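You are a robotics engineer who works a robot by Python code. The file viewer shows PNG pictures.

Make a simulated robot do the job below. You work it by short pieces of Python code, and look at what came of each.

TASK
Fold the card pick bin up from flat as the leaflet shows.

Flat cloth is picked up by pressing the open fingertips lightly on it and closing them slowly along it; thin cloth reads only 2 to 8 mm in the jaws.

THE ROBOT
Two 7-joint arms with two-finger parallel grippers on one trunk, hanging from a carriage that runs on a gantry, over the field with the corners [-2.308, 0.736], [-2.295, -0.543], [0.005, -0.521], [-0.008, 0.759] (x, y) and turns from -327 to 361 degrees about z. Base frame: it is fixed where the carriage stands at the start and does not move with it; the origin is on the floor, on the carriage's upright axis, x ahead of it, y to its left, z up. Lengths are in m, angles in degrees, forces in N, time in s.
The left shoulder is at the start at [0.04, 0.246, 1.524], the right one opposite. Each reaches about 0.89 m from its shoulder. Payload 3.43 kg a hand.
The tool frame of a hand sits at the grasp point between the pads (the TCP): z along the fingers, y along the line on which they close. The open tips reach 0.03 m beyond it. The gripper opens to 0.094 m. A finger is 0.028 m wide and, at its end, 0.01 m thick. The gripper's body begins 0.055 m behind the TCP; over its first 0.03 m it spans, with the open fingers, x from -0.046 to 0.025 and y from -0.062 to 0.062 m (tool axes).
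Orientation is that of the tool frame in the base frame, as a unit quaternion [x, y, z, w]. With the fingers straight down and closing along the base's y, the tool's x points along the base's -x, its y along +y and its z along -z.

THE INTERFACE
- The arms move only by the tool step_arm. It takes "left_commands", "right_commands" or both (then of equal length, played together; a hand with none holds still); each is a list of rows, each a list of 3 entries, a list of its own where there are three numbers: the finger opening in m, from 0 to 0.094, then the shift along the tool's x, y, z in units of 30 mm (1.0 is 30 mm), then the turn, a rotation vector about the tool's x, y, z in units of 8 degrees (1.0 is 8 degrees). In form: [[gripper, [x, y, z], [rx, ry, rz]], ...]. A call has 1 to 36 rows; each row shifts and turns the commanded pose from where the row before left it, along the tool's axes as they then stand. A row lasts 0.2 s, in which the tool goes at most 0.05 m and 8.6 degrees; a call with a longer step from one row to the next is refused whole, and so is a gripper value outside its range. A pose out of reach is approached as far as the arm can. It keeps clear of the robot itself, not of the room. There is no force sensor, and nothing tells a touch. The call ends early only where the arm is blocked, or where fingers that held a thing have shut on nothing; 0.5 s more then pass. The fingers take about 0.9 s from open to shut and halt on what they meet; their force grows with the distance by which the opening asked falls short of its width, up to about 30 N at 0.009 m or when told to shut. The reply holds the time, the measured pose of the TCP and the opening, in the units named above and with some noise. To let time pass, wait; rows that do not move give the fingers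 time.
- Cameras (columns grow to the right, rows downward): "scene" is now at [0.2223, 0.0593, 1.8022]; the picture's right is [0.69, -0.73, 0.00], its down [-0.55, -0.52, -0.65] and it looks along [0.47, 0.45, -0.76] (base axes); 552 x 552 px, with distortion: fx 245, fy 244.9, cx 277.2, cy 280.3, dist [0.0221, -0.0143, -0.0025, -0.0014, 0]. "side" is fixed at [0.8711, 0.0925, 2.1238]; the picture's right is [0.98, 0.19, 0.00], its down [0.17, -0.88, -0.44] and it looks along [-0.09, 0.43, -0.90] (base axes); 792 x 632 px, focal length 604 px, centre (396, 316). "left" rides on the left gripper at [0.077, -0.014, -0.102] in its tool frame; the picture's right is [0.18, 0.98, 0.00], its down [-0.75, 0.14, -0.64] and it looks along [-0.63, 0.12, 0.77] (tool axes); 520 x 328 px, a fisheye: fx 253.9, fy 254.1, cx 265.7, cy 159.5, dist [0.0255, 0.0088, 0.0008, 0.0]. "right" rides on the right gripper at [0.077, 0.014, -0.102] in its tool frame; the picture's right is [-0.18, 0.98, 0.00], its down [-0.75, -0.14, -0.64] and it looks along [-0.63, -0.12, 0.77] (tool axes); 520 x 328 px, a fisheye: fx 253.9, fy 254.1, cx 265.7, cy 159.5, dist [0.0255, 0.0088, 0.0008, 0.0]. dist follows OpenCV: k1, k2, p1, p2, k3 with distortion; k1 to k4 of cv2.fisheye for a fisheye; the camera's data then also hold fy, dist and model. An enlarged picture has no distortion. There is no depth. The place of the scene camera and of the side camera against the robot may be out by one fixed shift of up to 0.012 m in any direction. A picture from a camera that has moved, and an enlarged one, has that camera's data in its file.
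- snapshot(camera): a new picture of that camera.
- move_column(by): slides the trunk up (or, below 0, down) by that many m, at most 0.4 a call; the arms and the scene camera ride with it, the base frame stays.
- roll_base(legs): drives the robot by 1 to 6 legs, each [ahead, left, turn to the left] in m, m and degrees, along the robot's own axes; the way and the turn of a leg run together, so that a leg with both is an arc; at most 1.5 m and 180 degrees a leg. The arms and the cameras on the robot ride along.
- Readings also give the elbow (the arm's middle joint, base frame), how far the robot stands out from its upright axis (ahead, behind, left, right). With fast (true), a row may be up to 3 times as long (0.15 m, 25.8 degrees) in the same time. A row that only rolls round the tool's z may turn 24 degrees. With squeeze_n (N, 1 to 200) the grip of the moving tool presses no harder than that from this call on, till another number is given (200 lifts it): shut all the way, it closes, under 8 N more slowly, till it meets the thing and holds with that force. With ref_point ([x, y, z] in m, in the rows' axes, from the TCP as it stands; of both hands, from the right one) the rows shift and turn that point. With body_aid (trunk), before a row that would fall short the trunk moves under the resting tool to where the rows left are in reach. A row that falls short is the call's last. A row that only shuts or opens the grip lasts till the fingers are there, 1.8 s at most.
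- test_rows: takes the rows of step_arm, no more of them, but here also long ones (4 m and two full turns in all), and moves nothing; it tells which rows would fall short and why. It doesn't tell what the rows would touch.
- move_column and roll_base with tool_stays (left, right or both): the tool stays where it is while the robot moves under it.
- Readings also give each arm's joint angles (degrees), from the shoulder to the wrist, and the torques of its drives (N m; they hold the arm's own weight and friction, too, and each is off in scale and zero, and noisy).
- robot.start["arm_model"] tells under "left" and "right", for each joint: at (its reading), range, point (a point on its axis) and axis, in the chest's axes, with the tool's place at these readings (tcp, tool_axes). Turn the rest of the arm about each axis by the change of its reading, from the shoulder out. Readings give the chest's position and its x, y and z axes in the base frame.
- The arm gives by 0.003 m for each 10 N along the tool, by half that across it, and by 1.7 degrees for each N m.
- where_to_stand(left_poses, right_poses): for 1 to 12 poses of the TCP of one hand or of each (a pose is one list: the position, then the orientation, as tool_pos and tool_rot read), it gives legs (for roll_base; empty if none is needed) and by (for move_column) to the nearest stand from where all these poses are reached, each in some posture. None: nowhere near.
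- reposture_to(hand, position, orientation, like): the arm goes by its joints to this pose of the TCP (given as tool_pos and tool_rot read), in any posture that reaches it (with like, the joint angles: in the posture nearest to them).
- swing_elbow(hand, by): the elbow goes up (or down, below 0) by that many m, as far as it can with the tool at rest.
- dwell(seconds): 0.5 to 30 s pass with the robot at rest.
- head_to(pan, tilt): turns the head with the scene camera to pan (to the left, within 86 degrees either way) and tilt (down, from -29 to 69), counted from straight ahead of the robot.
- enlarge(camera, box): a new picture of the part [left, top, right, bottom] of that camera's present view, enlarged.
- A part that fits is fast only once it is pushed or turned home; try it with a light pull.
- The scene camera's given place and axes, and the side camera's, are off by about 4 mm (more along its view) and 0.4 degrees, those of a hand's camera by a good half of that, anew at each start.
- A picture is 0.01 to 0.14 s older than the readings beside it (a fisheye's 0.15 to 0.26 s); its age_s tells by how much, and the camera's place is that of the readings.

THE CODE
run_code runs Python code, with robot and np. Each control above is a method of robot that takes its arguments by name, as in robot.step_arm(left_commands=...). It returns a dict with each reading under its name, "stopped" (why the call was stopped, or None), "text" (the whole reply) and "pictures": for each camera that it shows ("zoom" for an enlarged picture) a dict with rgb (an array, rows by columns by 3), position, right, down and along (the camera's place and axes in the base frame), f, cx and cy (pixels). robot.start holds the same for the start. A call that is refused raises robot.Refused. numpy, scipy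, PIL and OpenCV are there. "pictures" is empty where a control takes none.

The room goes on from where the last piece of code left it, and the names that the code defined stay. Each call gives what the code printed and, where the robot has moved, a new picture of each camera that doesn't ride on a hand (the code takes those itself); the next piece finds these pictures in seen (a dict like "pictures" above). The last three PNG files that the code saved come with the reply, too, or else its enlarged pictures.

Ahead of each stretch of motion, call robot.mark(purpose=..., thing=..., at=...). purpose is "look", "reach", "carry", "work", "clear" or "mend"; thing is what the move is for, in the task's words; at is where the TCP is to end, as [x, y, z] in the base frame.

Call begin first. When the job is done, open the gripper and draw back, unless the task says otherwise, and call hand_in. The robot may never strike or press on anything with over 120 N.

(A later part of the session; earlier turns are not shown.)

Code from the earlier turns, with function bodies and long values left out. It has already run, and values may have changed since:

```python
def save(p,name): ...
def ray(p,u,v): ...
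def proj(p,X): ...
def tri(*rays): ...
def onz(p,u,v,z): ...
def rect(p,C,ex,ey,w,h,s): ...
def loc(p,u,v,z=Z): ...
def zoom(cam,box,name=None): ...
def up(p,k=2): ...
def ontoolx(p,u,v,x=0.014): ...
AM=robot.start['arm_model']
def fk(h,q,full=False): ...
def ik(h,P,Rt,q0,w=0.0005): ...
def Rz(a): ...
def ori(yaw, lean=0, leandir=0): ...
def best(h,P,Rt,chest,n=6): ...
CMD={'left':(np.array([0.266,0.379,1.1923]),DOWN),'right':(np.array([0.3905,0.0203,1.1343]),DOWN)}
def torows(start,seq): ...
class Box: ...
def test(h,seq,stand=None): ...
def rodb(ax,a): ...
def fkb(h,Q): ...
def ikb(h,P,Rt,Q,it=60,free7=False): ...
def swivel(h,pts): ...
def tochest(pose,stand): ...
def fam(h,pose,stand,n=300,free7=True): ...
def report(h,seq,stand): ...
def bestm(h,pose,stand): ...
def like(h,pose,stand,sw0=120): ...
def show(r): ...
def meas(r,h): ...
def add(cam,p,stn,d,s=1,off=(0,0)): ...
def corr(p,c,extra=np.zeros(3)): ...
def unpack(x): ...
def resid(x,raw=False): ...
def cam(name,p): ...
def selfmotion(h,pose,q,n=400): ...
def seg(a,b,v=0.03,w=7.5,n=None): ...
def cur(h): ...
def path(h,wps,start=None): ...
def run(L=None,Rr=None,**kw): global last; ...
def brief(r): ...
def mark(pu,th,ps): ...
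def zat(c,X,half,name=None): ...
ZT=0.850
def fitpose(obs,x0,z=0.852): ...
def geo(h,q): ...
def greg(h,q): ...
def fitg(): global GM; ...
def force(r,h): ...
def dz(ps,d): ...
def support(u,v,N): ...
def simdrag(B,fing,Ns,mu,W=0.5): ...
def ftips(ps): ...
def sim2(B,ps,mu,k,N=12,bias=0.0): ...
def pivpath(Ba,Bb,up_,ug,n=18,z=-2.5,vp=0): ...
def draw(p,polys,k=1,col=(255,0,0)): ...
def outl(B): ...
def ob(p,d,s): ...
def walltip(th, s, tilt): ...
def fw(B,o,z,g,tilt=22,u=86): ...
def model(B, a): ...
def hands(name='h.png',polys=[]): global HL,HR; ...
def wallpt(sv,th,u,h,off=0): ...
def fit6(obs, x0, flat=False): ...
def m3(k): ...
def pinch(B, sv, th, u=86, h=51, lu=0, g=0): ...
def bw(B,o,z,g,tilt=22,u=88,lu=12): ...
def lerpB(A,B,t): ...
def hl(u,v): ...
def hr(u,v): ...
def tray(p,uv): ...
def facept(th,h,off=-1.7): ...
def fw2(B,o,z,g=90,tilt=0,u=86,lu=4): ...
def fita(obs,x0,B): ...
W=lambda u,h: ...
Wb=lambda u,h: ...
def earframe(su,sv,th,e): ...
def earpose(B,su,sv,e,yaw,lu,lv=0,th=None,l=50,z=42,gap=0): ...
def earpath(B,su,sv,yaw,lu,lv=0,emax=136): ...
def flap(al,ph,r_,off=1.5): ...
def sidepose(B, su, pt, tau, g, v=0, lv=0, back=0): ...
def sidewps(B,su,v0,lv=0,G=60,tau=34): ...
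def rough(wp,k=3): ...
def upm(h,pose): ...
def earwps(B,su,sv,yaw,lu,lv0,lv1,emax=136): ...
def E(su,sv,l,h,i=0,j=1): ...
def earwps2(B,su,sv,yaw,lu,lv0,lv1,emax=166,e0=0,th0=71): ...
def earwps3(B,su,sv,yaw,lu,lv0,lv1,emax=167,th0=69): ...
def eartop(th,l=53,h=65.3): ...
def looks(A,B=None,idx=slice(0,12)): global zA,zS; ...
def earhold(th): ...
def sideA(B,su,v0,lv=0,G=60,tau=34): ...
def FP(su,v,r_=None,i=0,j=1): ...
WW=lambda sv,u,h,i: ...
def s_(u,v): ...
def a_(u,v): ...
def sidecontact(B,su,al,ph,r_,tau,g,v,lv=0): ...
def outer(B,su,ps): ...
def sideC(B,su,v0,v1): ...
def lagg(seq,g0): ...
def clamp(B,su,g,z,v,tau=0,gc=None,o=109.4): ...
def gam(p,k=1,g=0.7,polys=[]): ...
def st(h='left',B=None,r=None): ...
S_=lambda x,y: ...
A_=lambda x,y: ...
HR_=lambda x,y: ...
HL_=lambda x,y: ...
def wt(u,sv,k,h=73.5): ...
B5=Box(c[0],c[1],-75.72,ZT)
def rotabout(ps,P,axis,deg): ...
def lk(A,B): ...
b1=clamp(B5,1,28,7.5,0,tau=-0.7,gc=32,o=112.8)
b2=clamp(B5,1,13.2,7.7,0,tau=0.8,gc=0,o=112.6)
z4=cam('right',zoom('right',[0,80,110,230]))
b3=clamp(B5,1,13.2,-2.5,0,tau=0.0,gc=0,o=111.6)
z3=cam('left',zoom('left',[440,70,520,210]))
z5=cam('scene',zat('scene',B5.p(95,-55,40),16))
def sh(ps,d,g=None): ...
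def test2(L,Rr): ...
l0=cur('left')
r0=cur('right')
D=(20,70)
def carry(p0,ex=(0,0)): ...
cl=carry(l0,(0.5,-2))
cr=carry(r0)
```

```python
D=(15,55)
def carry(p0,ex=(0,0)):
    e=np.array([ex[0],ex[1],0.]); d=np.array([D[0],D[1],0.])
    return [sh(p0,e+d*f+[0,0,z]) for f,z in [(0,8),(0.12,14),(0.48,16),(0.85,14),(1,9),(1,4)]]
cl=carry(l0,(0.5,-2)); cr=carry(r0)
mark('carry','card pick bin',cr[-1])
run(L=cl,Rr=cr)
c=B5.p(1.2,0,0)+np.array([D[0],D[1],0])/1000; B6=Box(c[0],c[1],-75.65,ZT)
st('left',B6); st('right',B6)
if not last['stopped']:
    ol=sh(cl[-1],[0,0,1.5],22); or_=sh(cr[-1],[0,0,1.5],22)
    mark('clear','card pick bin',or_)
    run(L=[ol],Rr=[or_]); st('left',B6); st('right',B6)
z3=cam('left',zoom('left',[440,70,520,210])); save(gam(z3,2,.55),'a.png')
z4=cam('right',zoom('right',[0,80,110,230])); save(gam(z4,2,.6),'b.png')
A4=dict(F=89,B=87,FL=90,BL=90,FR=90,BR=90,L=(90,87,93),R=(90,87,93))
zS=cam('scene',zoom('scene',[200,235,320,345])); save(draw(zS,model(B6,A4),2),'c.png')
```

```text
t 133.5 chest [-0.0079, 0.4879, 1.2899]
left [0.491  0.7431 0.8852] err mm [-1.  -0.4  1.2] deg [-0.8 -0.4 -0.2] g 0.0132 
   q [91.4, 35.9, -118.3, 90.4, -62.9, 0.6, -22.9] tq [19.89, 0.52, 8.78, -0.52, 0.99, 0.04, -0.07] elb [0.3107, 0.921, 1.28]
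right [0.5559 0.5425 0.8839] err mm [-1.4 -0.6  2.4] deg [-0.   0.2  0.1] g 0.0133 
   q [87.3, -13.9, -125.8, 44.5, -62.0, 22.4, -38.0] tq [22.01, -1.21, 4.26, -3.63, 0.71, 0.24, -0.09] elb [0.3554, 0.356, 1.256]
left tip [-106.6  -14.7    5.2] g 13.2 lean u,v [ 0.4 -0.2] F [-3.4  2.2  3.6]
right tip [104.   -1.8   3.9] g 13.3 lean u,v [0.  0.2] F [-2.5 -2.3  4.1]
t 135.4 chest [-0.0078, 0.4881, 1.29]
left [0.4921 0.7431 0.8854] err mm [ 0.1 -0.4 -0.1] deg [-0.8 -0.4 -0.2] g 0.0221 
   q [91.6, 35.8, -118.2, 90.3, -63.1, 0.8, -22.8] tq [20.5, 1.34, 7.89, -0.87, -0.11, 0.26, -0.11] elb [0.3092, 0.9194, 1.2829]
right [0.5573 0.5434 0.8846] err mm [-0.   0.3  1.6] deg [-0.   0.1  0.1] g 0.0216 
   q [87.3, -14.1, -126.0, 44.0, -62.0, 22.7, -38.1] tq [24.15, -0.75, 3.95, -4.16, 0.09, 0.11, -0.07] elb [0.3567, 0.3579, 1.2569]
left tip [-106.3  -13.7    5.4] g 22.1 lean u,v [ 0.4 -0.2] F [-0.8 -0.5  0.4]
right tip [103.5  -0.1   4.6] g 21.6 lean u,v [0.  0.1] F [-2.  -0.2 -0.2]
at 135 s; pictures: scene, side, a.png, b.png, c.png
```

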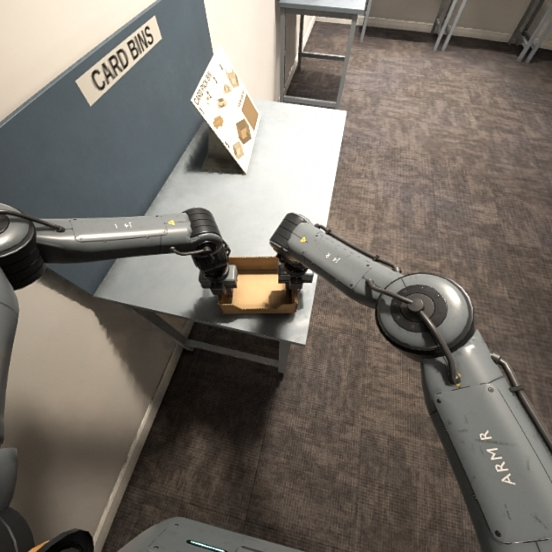

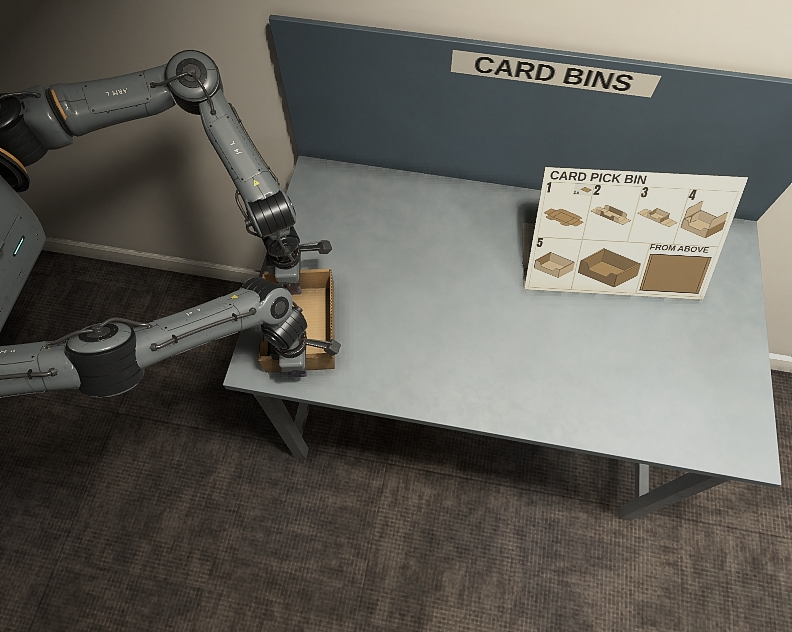

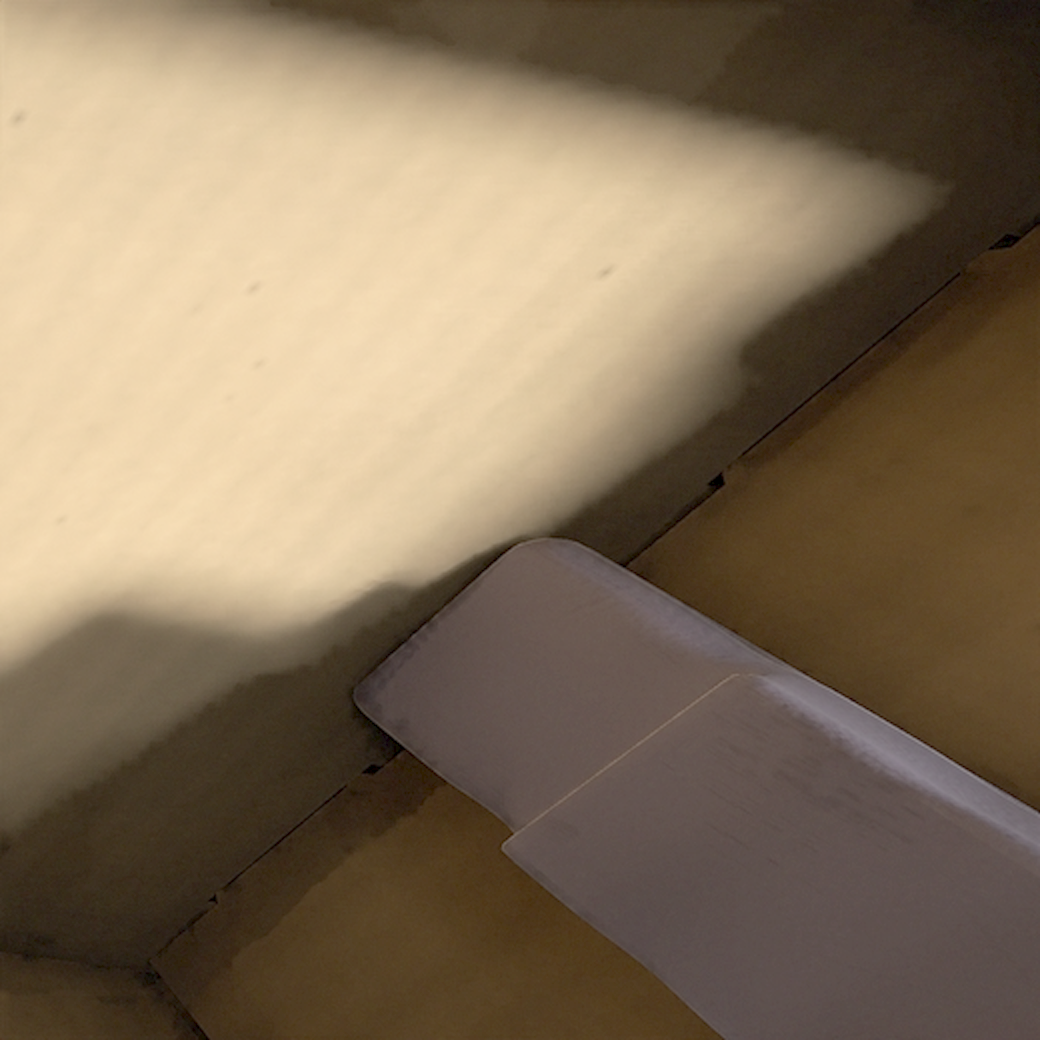

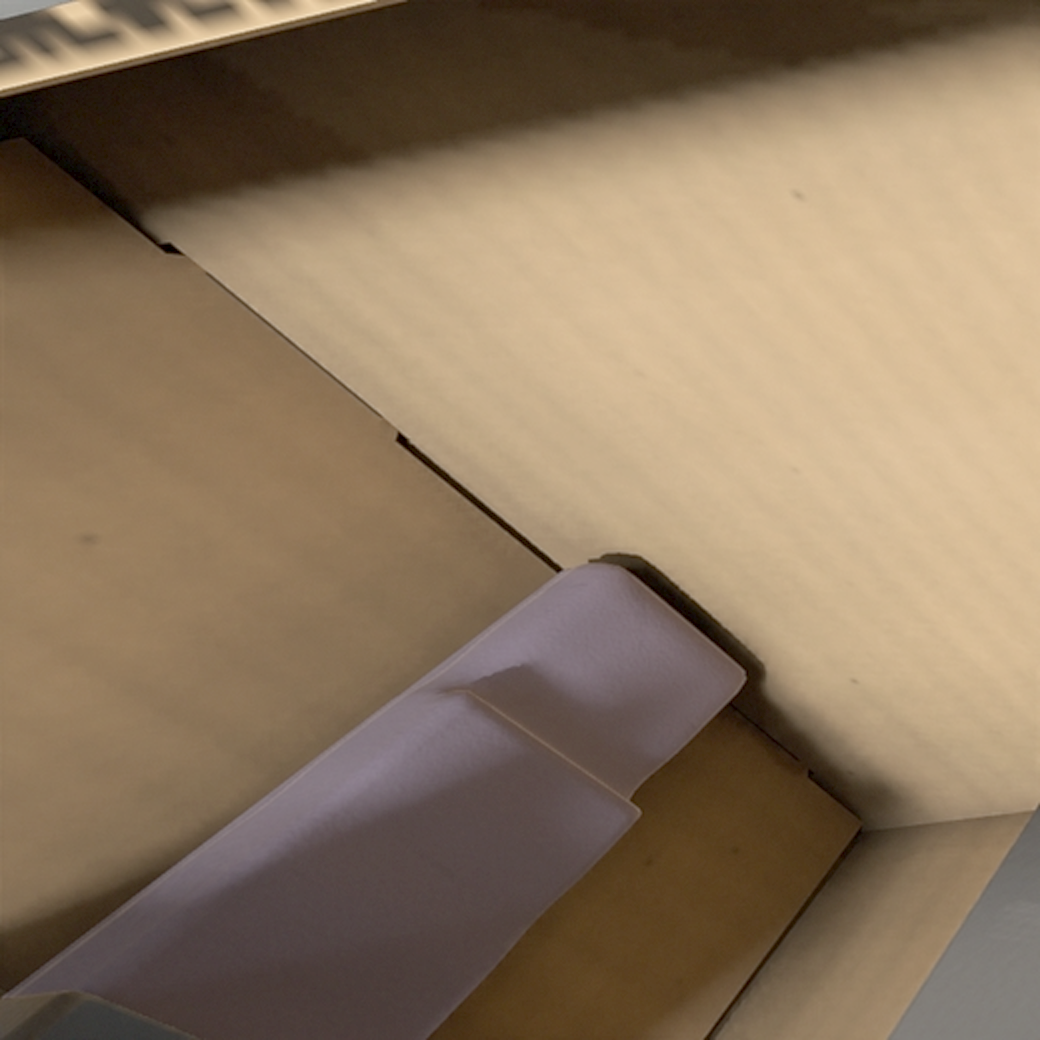

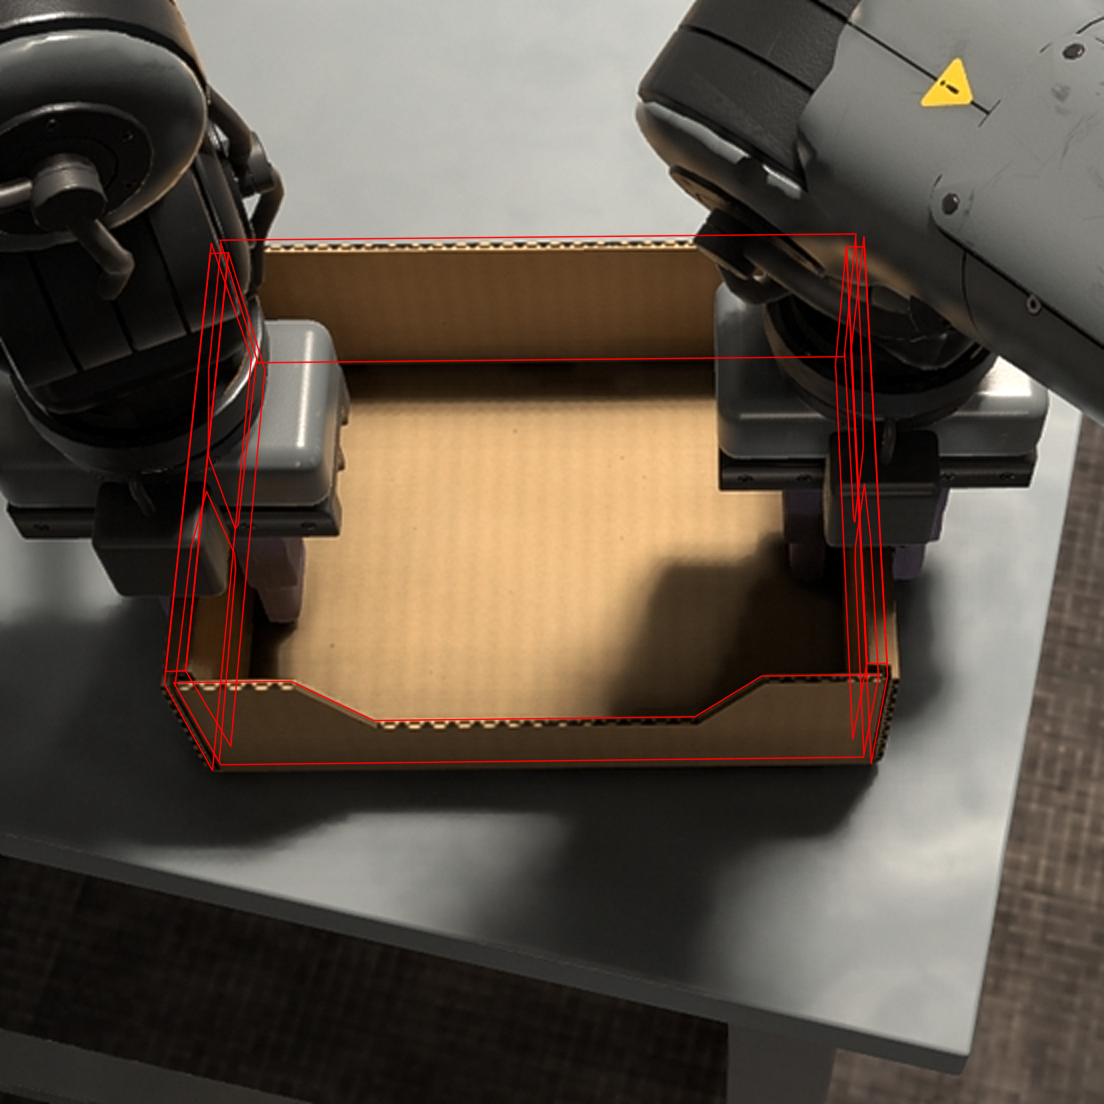

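```python
eu=B6.p(1000,0,0)-B6.p(0,0,0)
def presstop(p0,su,z0):
    out=[]
    for z,f,g in [(30,0,22),(60,0,22),(82,0.2,22),(88,0.6,22),(87,1,0),(81,1,0),(75,1,0),(70,1,0)]:
        out.append(sh(p0,-su*eu*3.2*f+[0,0,z-z0],g))
    return out
pl=presstop(cur('left'),-1,5.6); pr=presstop(cur('right'),1,4.5)
print(test2(pl,pr))
mark('work','tops of the side walls',pr[-1])
run(L=pl,Rr=pr,squeeze_n=200); st('left',B6); st('right',B6)
z1=cam('side',zat('side',B6.p(-98,42,5),14)); save(gam(z1,1.3,.6),'a.png')
zS=cam('scene',zoom('scene',[200,225,320,335])); save(gam(zS,2,.8),'c.png')
hands()
```

```text
every row is in reach
t 137.4 chest [-0.0074, 0.4889, 1.289]
left [0.4932 0.7404 0.9566] err mm [ 0.4 -0.   6.7] deg [-1.1 -0.3 -0.2] g 0.0 
   q [99.4, 37.7, -116.5, 95.4, -69.0, 5.5, -20.3] tq [15.47, 1.17, 5.05, -2.5, 0.26, -0.54, -0.11] elb [0.3024, 0.9279, 1.3239]
right [0.5561 0.5475 0.9557] err mm [-0.4  1.3  7.2] deg [ 0.  -0.1  0.2] g 0.0 
   q [95.4, -11.1, -120.5, 52.0, -67.4, 23.2, -36.4] tq [17.02, 1.71, 1.81, -3.26, 0.79, -0.75, -0.03] elb [0.3631, 0.3449, 1.3038]
left tip [-103.3  -13.3   76.6] g 0.0 lean u,v [ 0.1 -0. ] F [-4.6 -1.6 13. ]
right tip [99.3 -0.2 75.7] g 0.0 lean u,v [-0.  -0.1] F [-6.5 -0.9 16.7]
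at 137 s; pictures: scene, side, a.png, c.png, h.png
```

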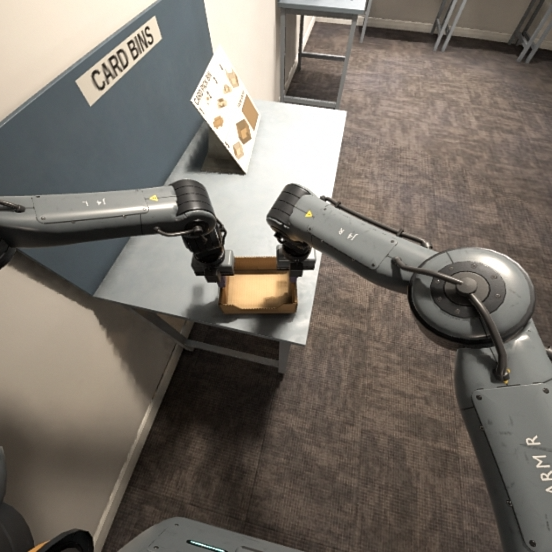

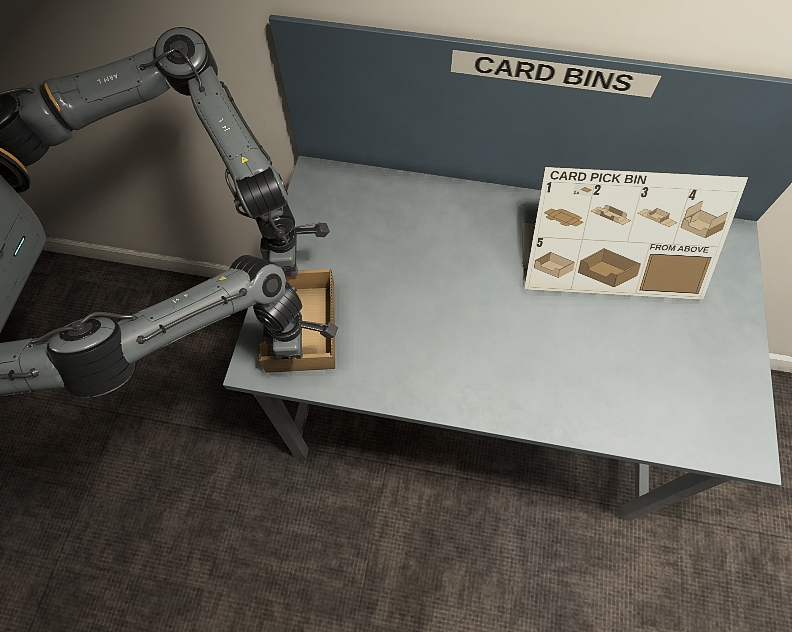

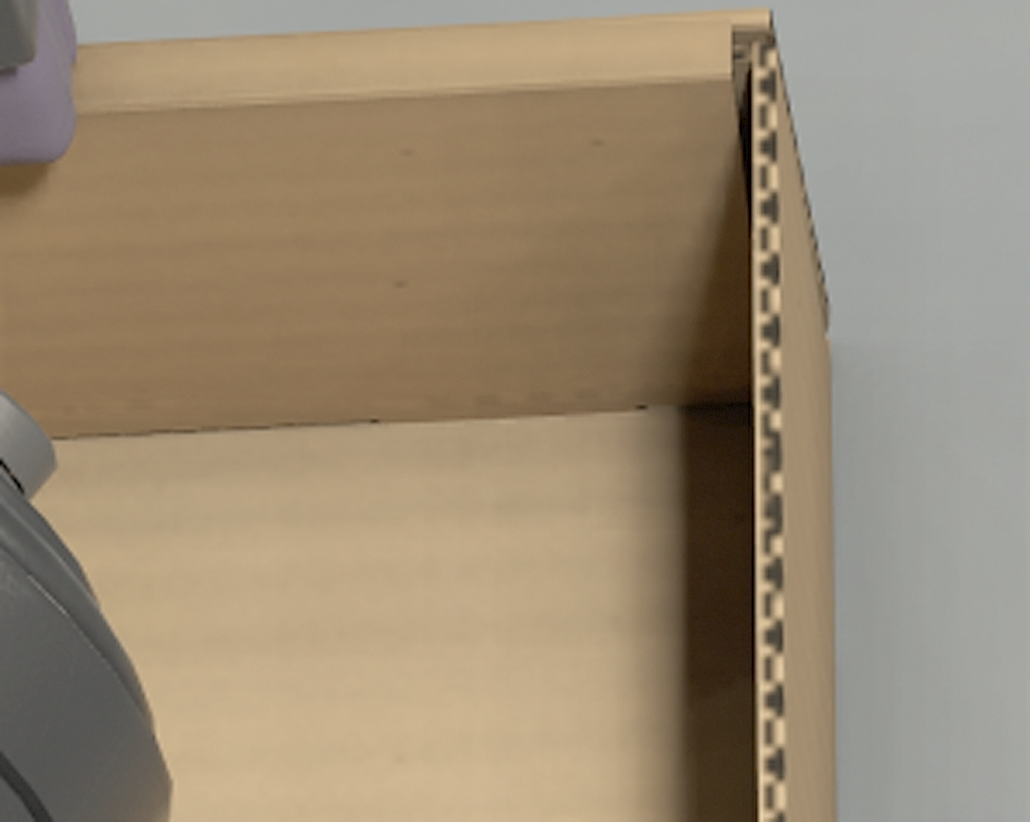

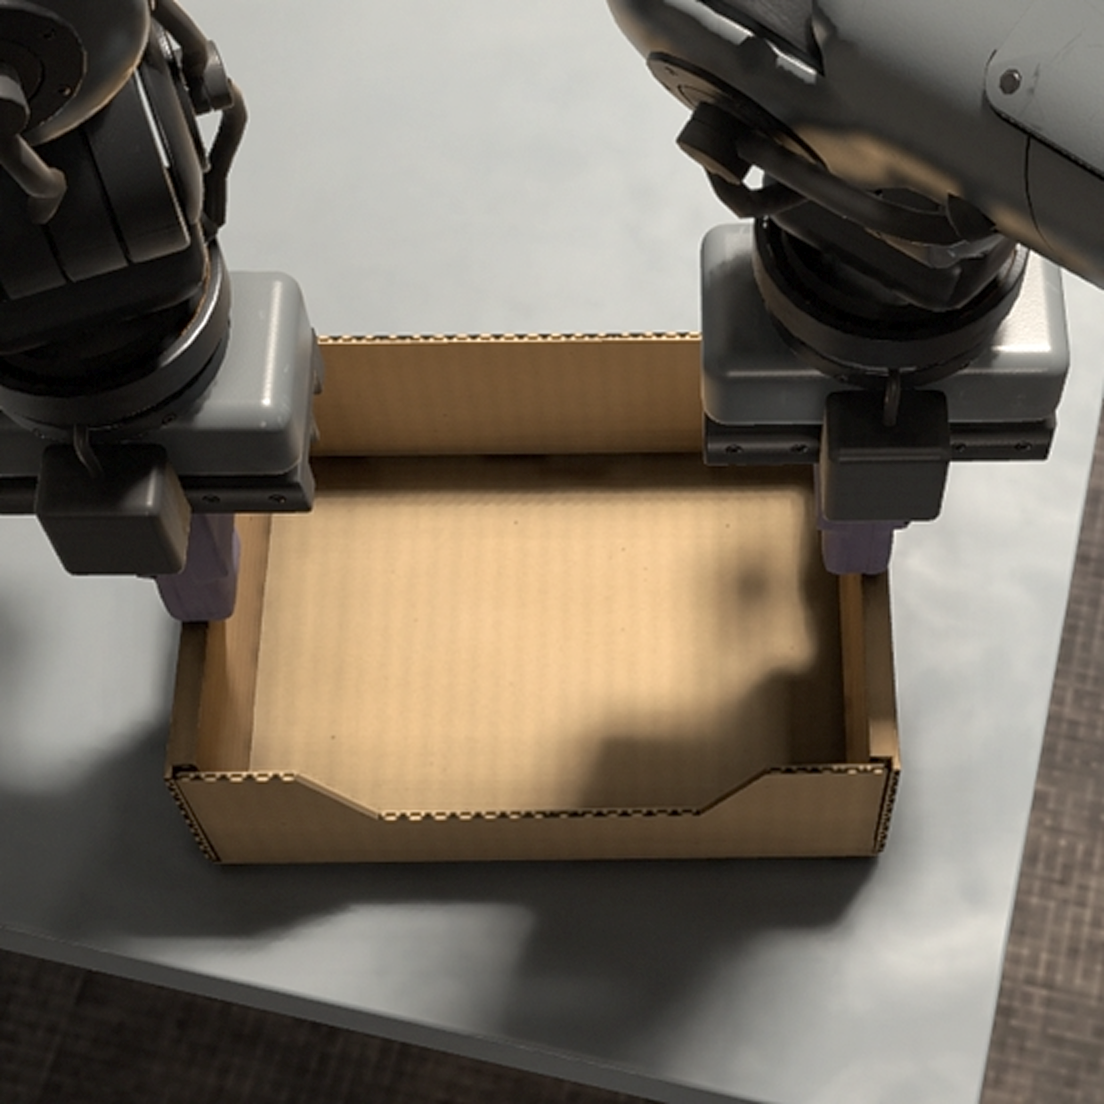

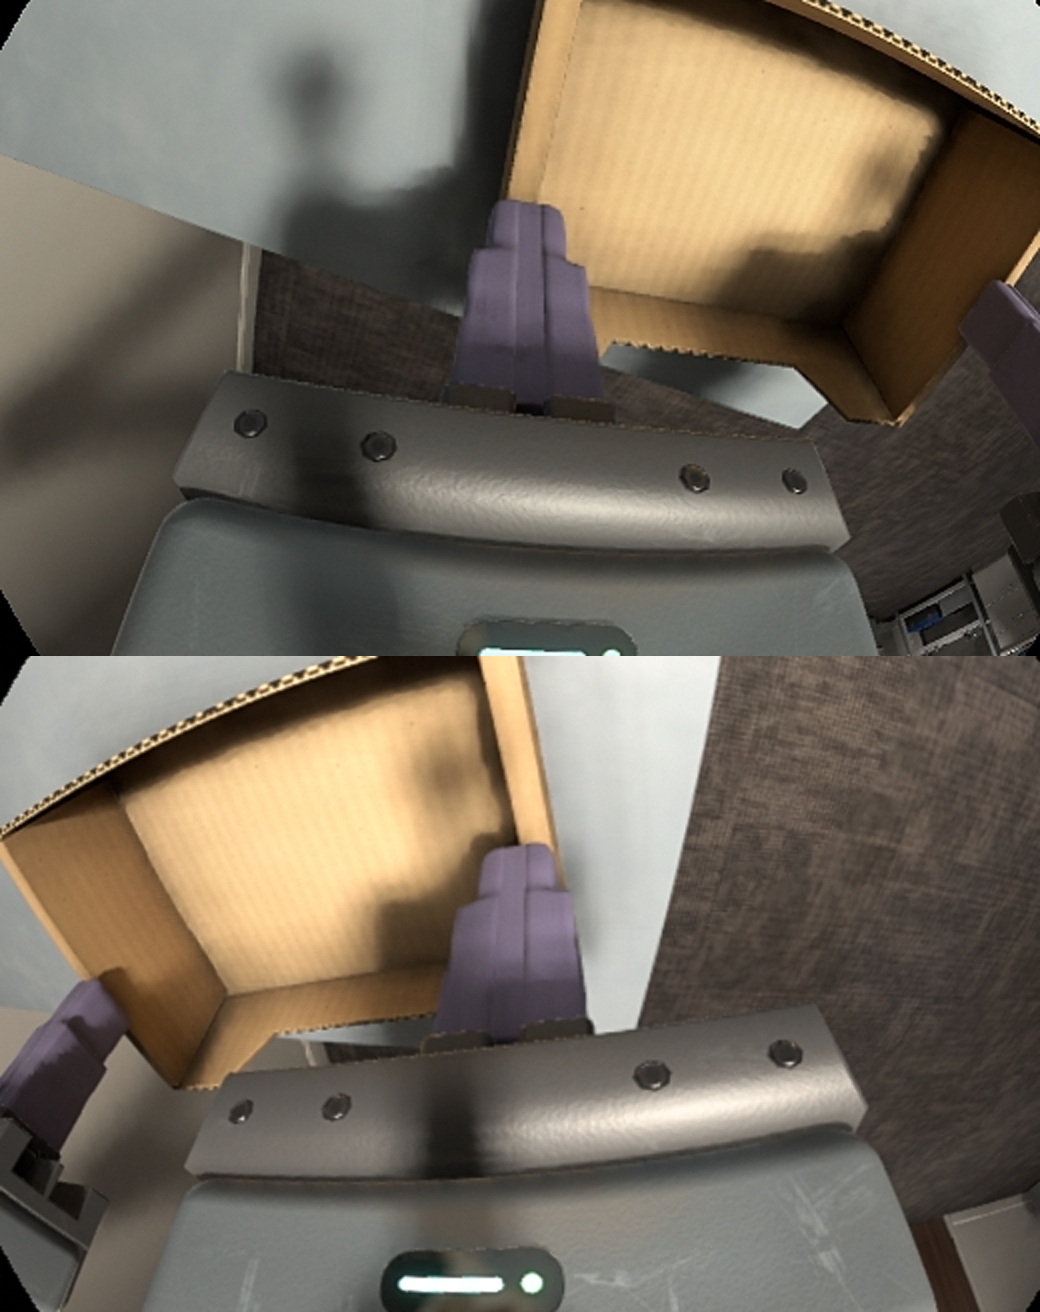

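```python
def away(p0,d):
    d=np.array([d[0],d[1],0.])
    return [sh(p0,d*f+[0,0,z],g) for f,z,g in [(0,14,0),(0.05,35,0),(0.3,58,80),(0.65,78,80),(1,92,80)]]
al_=away(cur('left'),(-20,55)); ar_=away(cur('right'),(-20,-100))
t=test2(al_,ar_); print(t)
if t.startswith('every row'):
    mark('clear','card pick bin',ar_[-1])
    run(L=al_,Rr=ar_)
    r=robot.dwell(seconds=2)
z1=cam('side',zat('side',B6.p(0,0,30),60)); save(gam(z1,1.5,.75),'a.png')
zS=cam('scene',zoom('scene',[205,235,310,330])); save(gam(zS,2,.8),'c.png')
hands()
```

```text
every row is in reach
t 138.9 chest [-0.0088, 0.49, 1.2912]
left [0.4727 0.7945 1.0404] err mm [-0.1 -0.9 -1.5] deg [-0.9 -0.4  0. ] g 0.0796 
   q [113.0, 47.2, -119.3, 103.4, -75.0, 11.9, -23.4] tq [18.04, -1.5, 8.97, -2.52, 0.04, 0.21, -0.05] elb [0.2548, 0.9752, 1.3741]
right [0.5353 0.4465 1.0417] err mm [-1.2  0.3  1.2] deg [ 0.  -0.2  0.2] g 0.0803 
   q [106.3, 11.0, -113.1, 80.6, -72.8, 18.8, -33.5] tq [24.18, 0.64, 7.27, -3.73, 0.06, 0.11, -0.03] elb [0.3677, 0.2154, 1.3738]
at 141 s; pictures: scene, side, a.png, c.png, h.png
```

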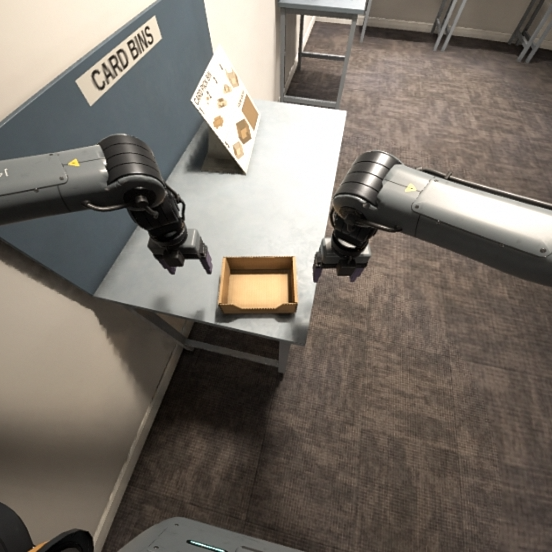

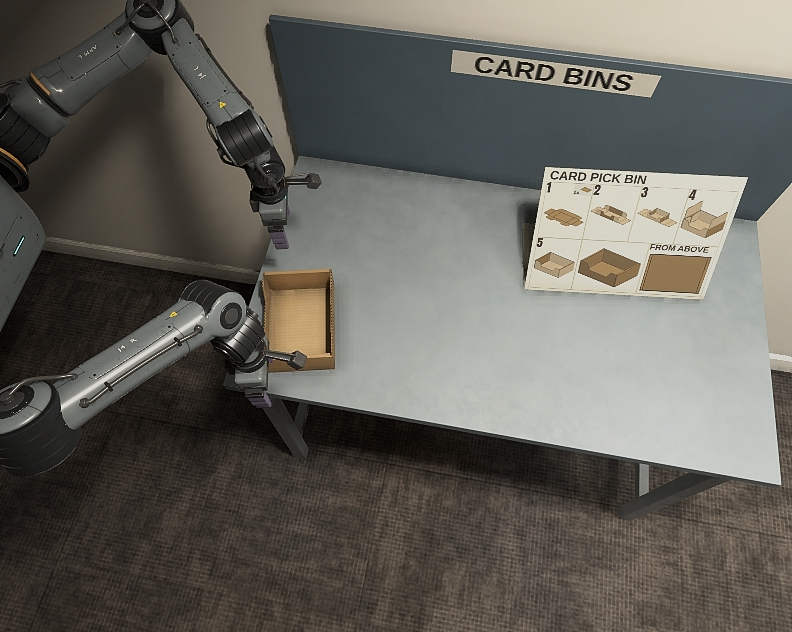

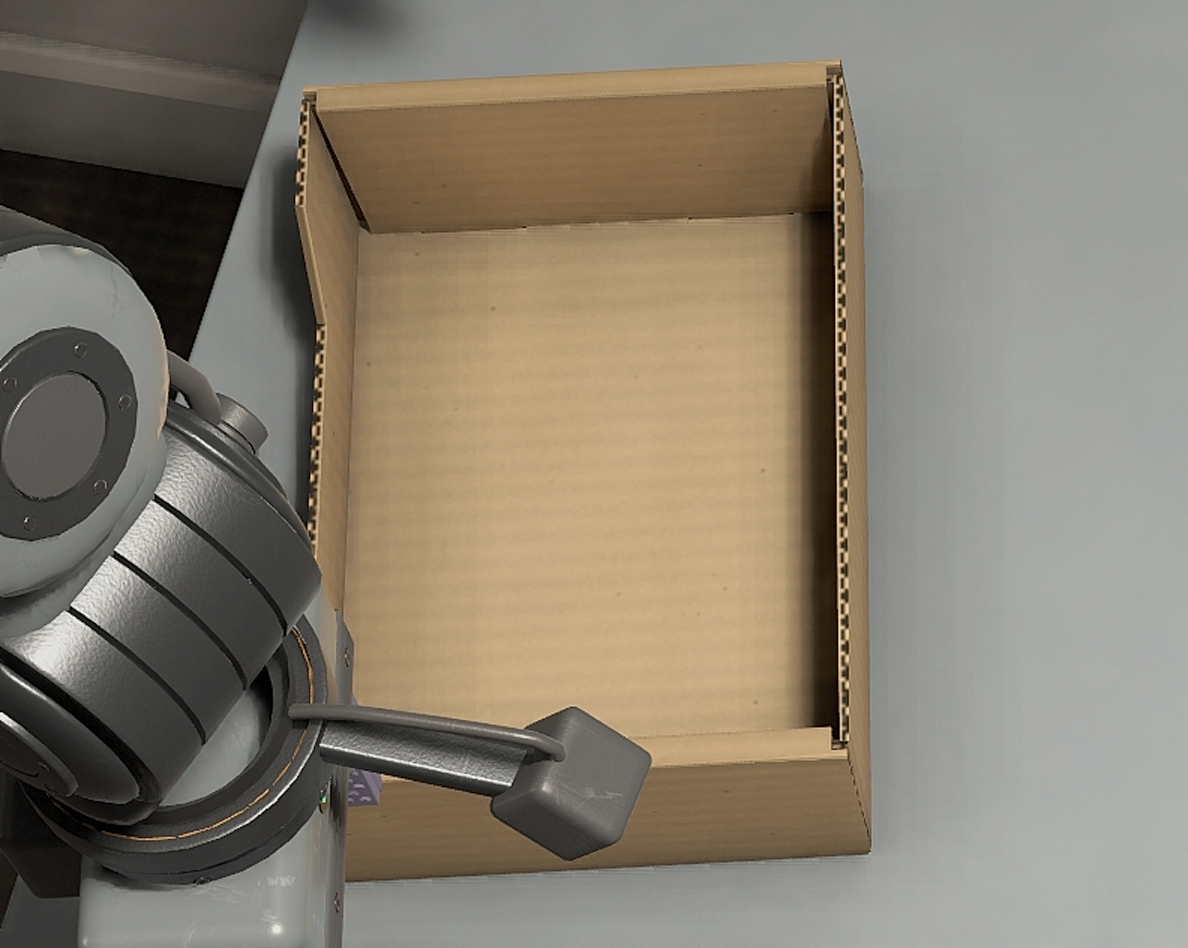

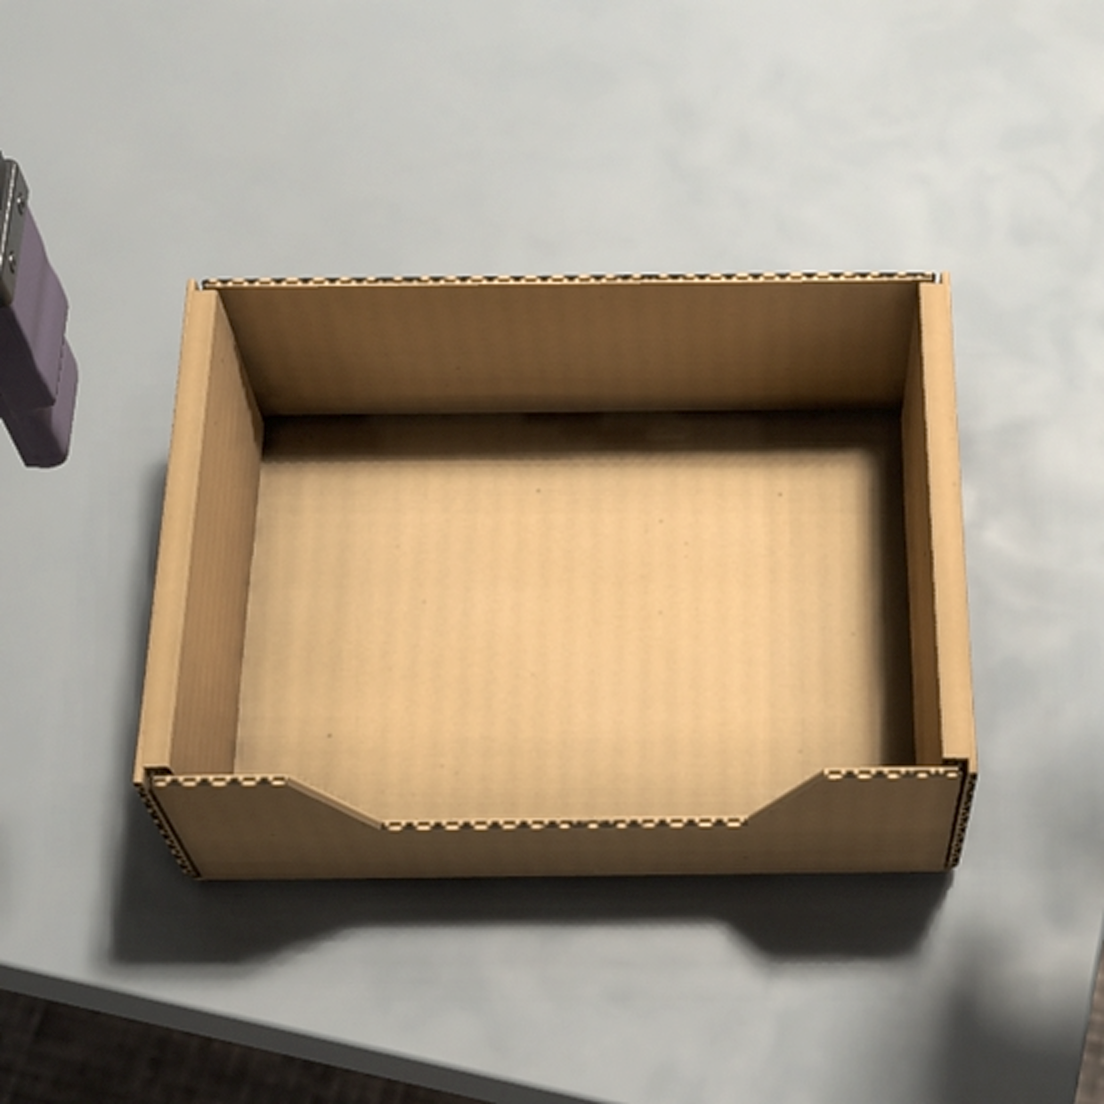

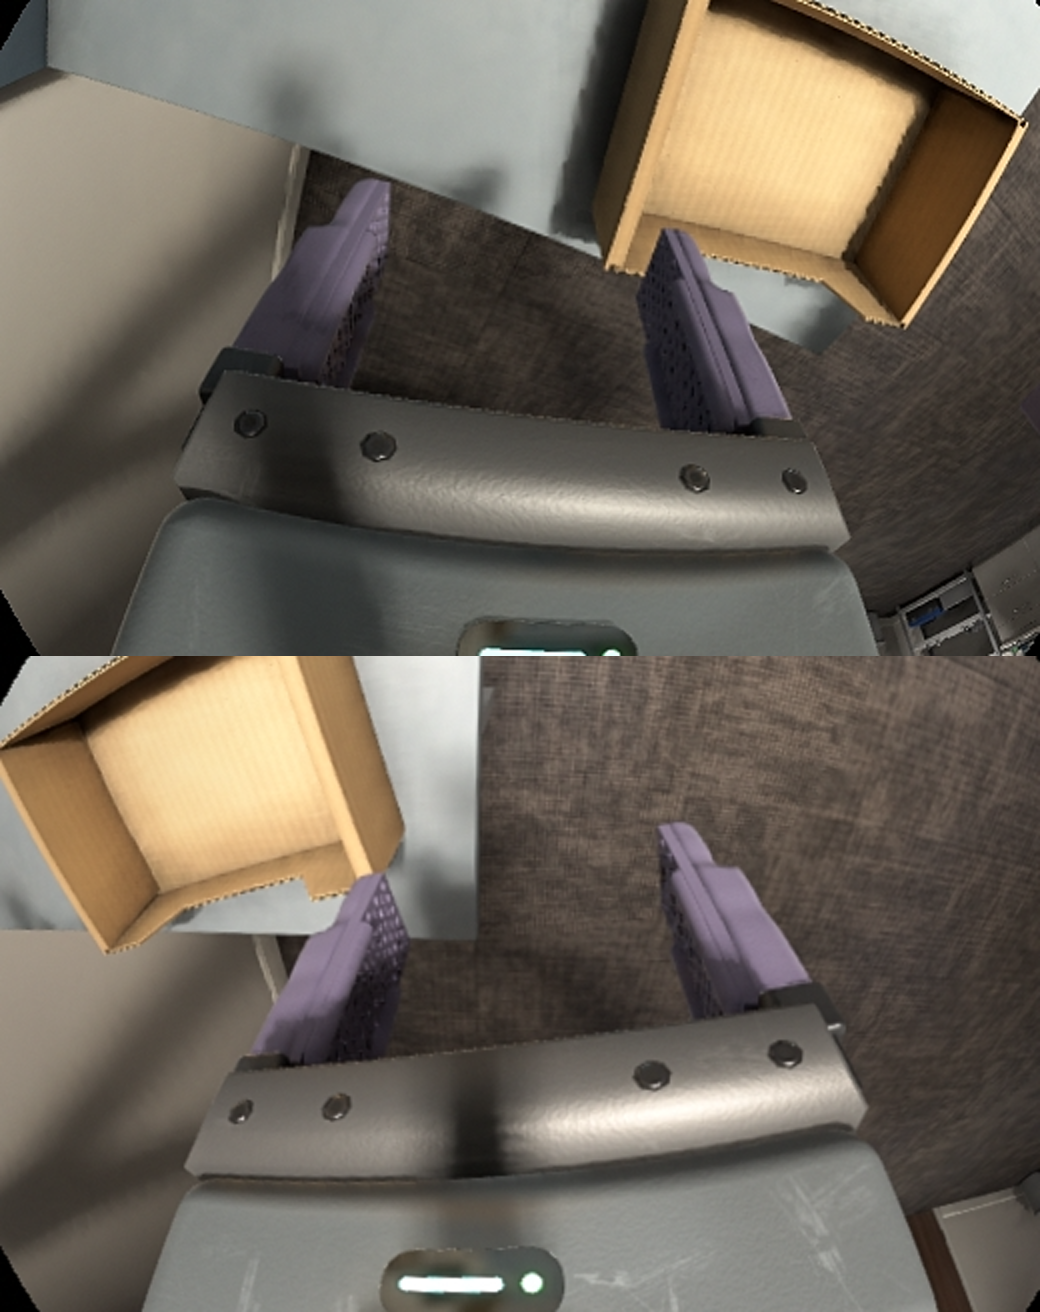

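```python
z3=cam('left',zat('left',B6.p(100,0,3),50)); save(gam(z3,2,.5),'a.png')
z4=cam('right',zat('right',B6.p(-100,0,3),48)); save(gam(z4,2,.7),'b.png')
save(up(zoom('side',[520,160,755,305]),1.4),'c.png')
```

```text
at 141 s; pictures: a.png, b.png, c.png
```

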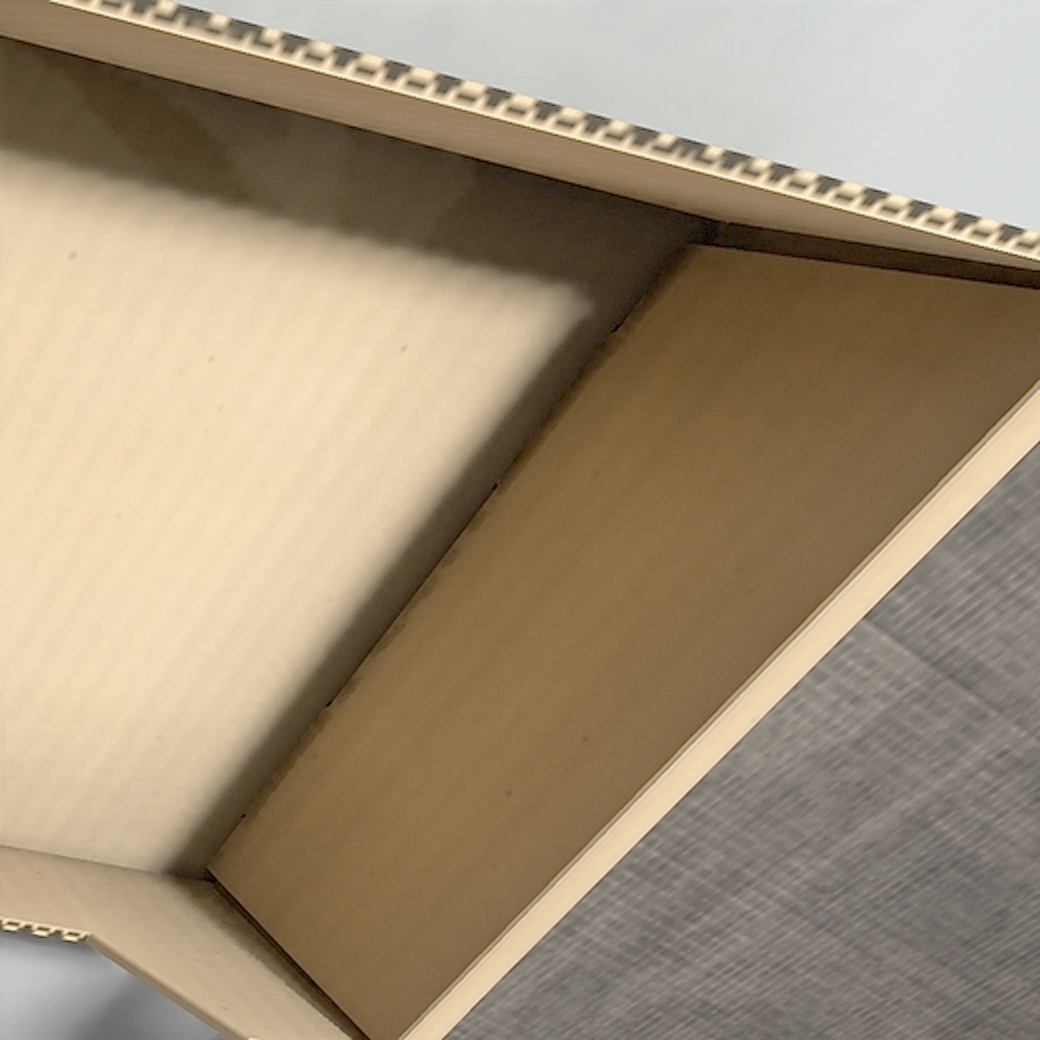

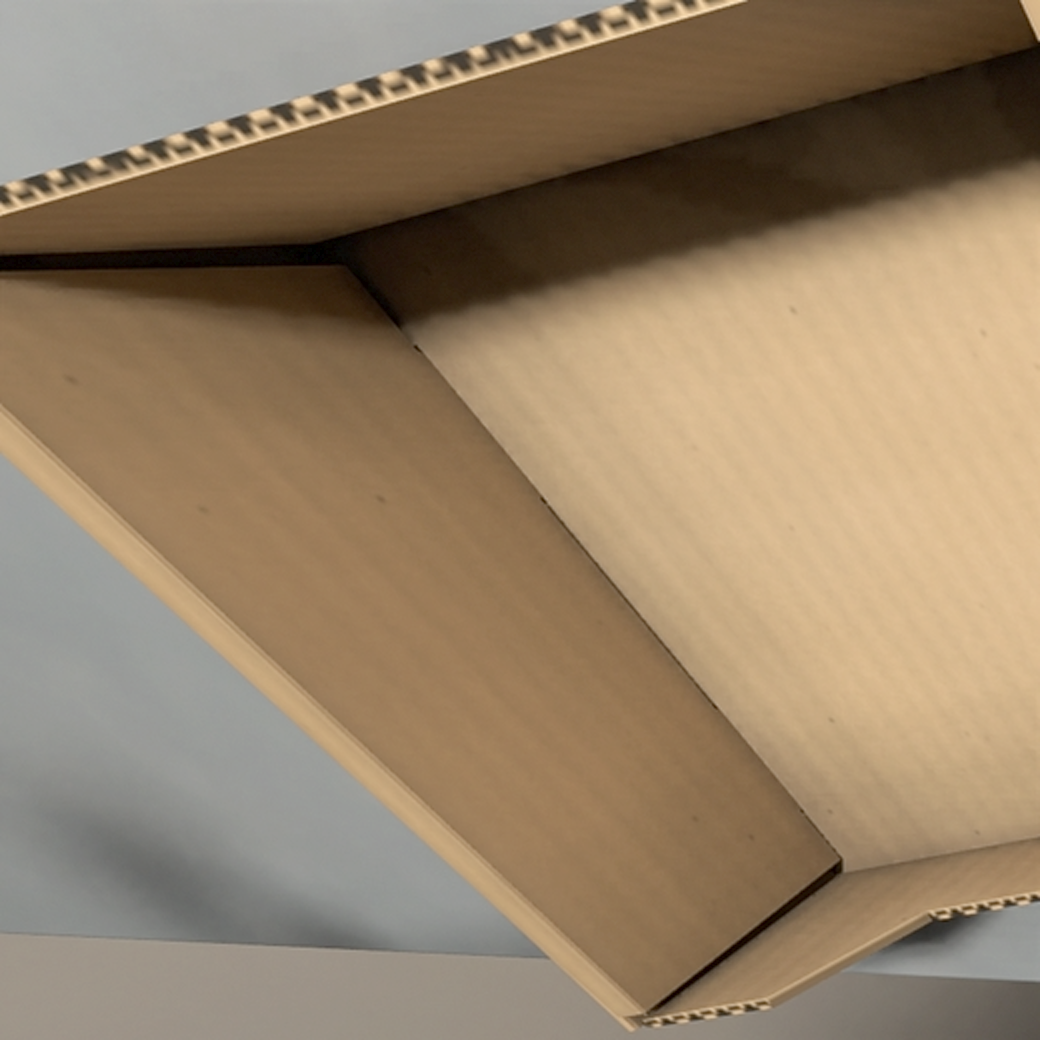

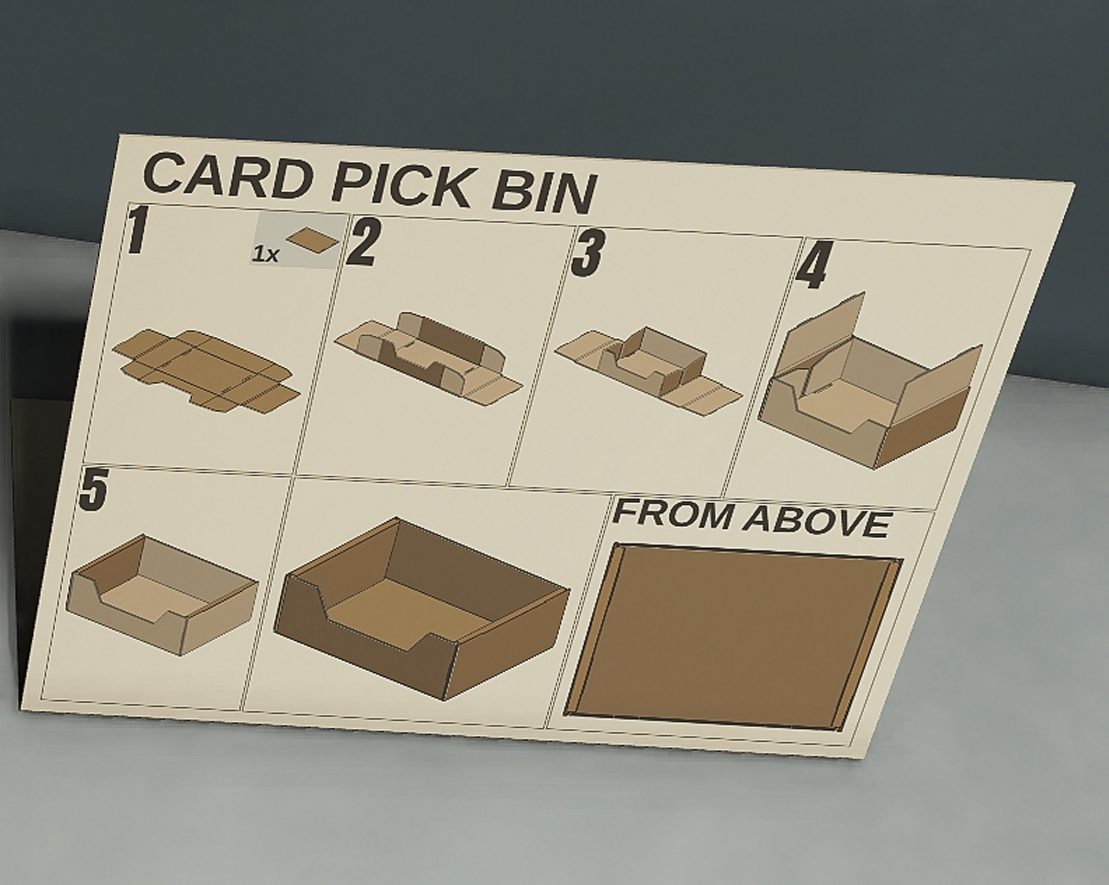

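Request:
hand_in()

```text
Handed in.
```

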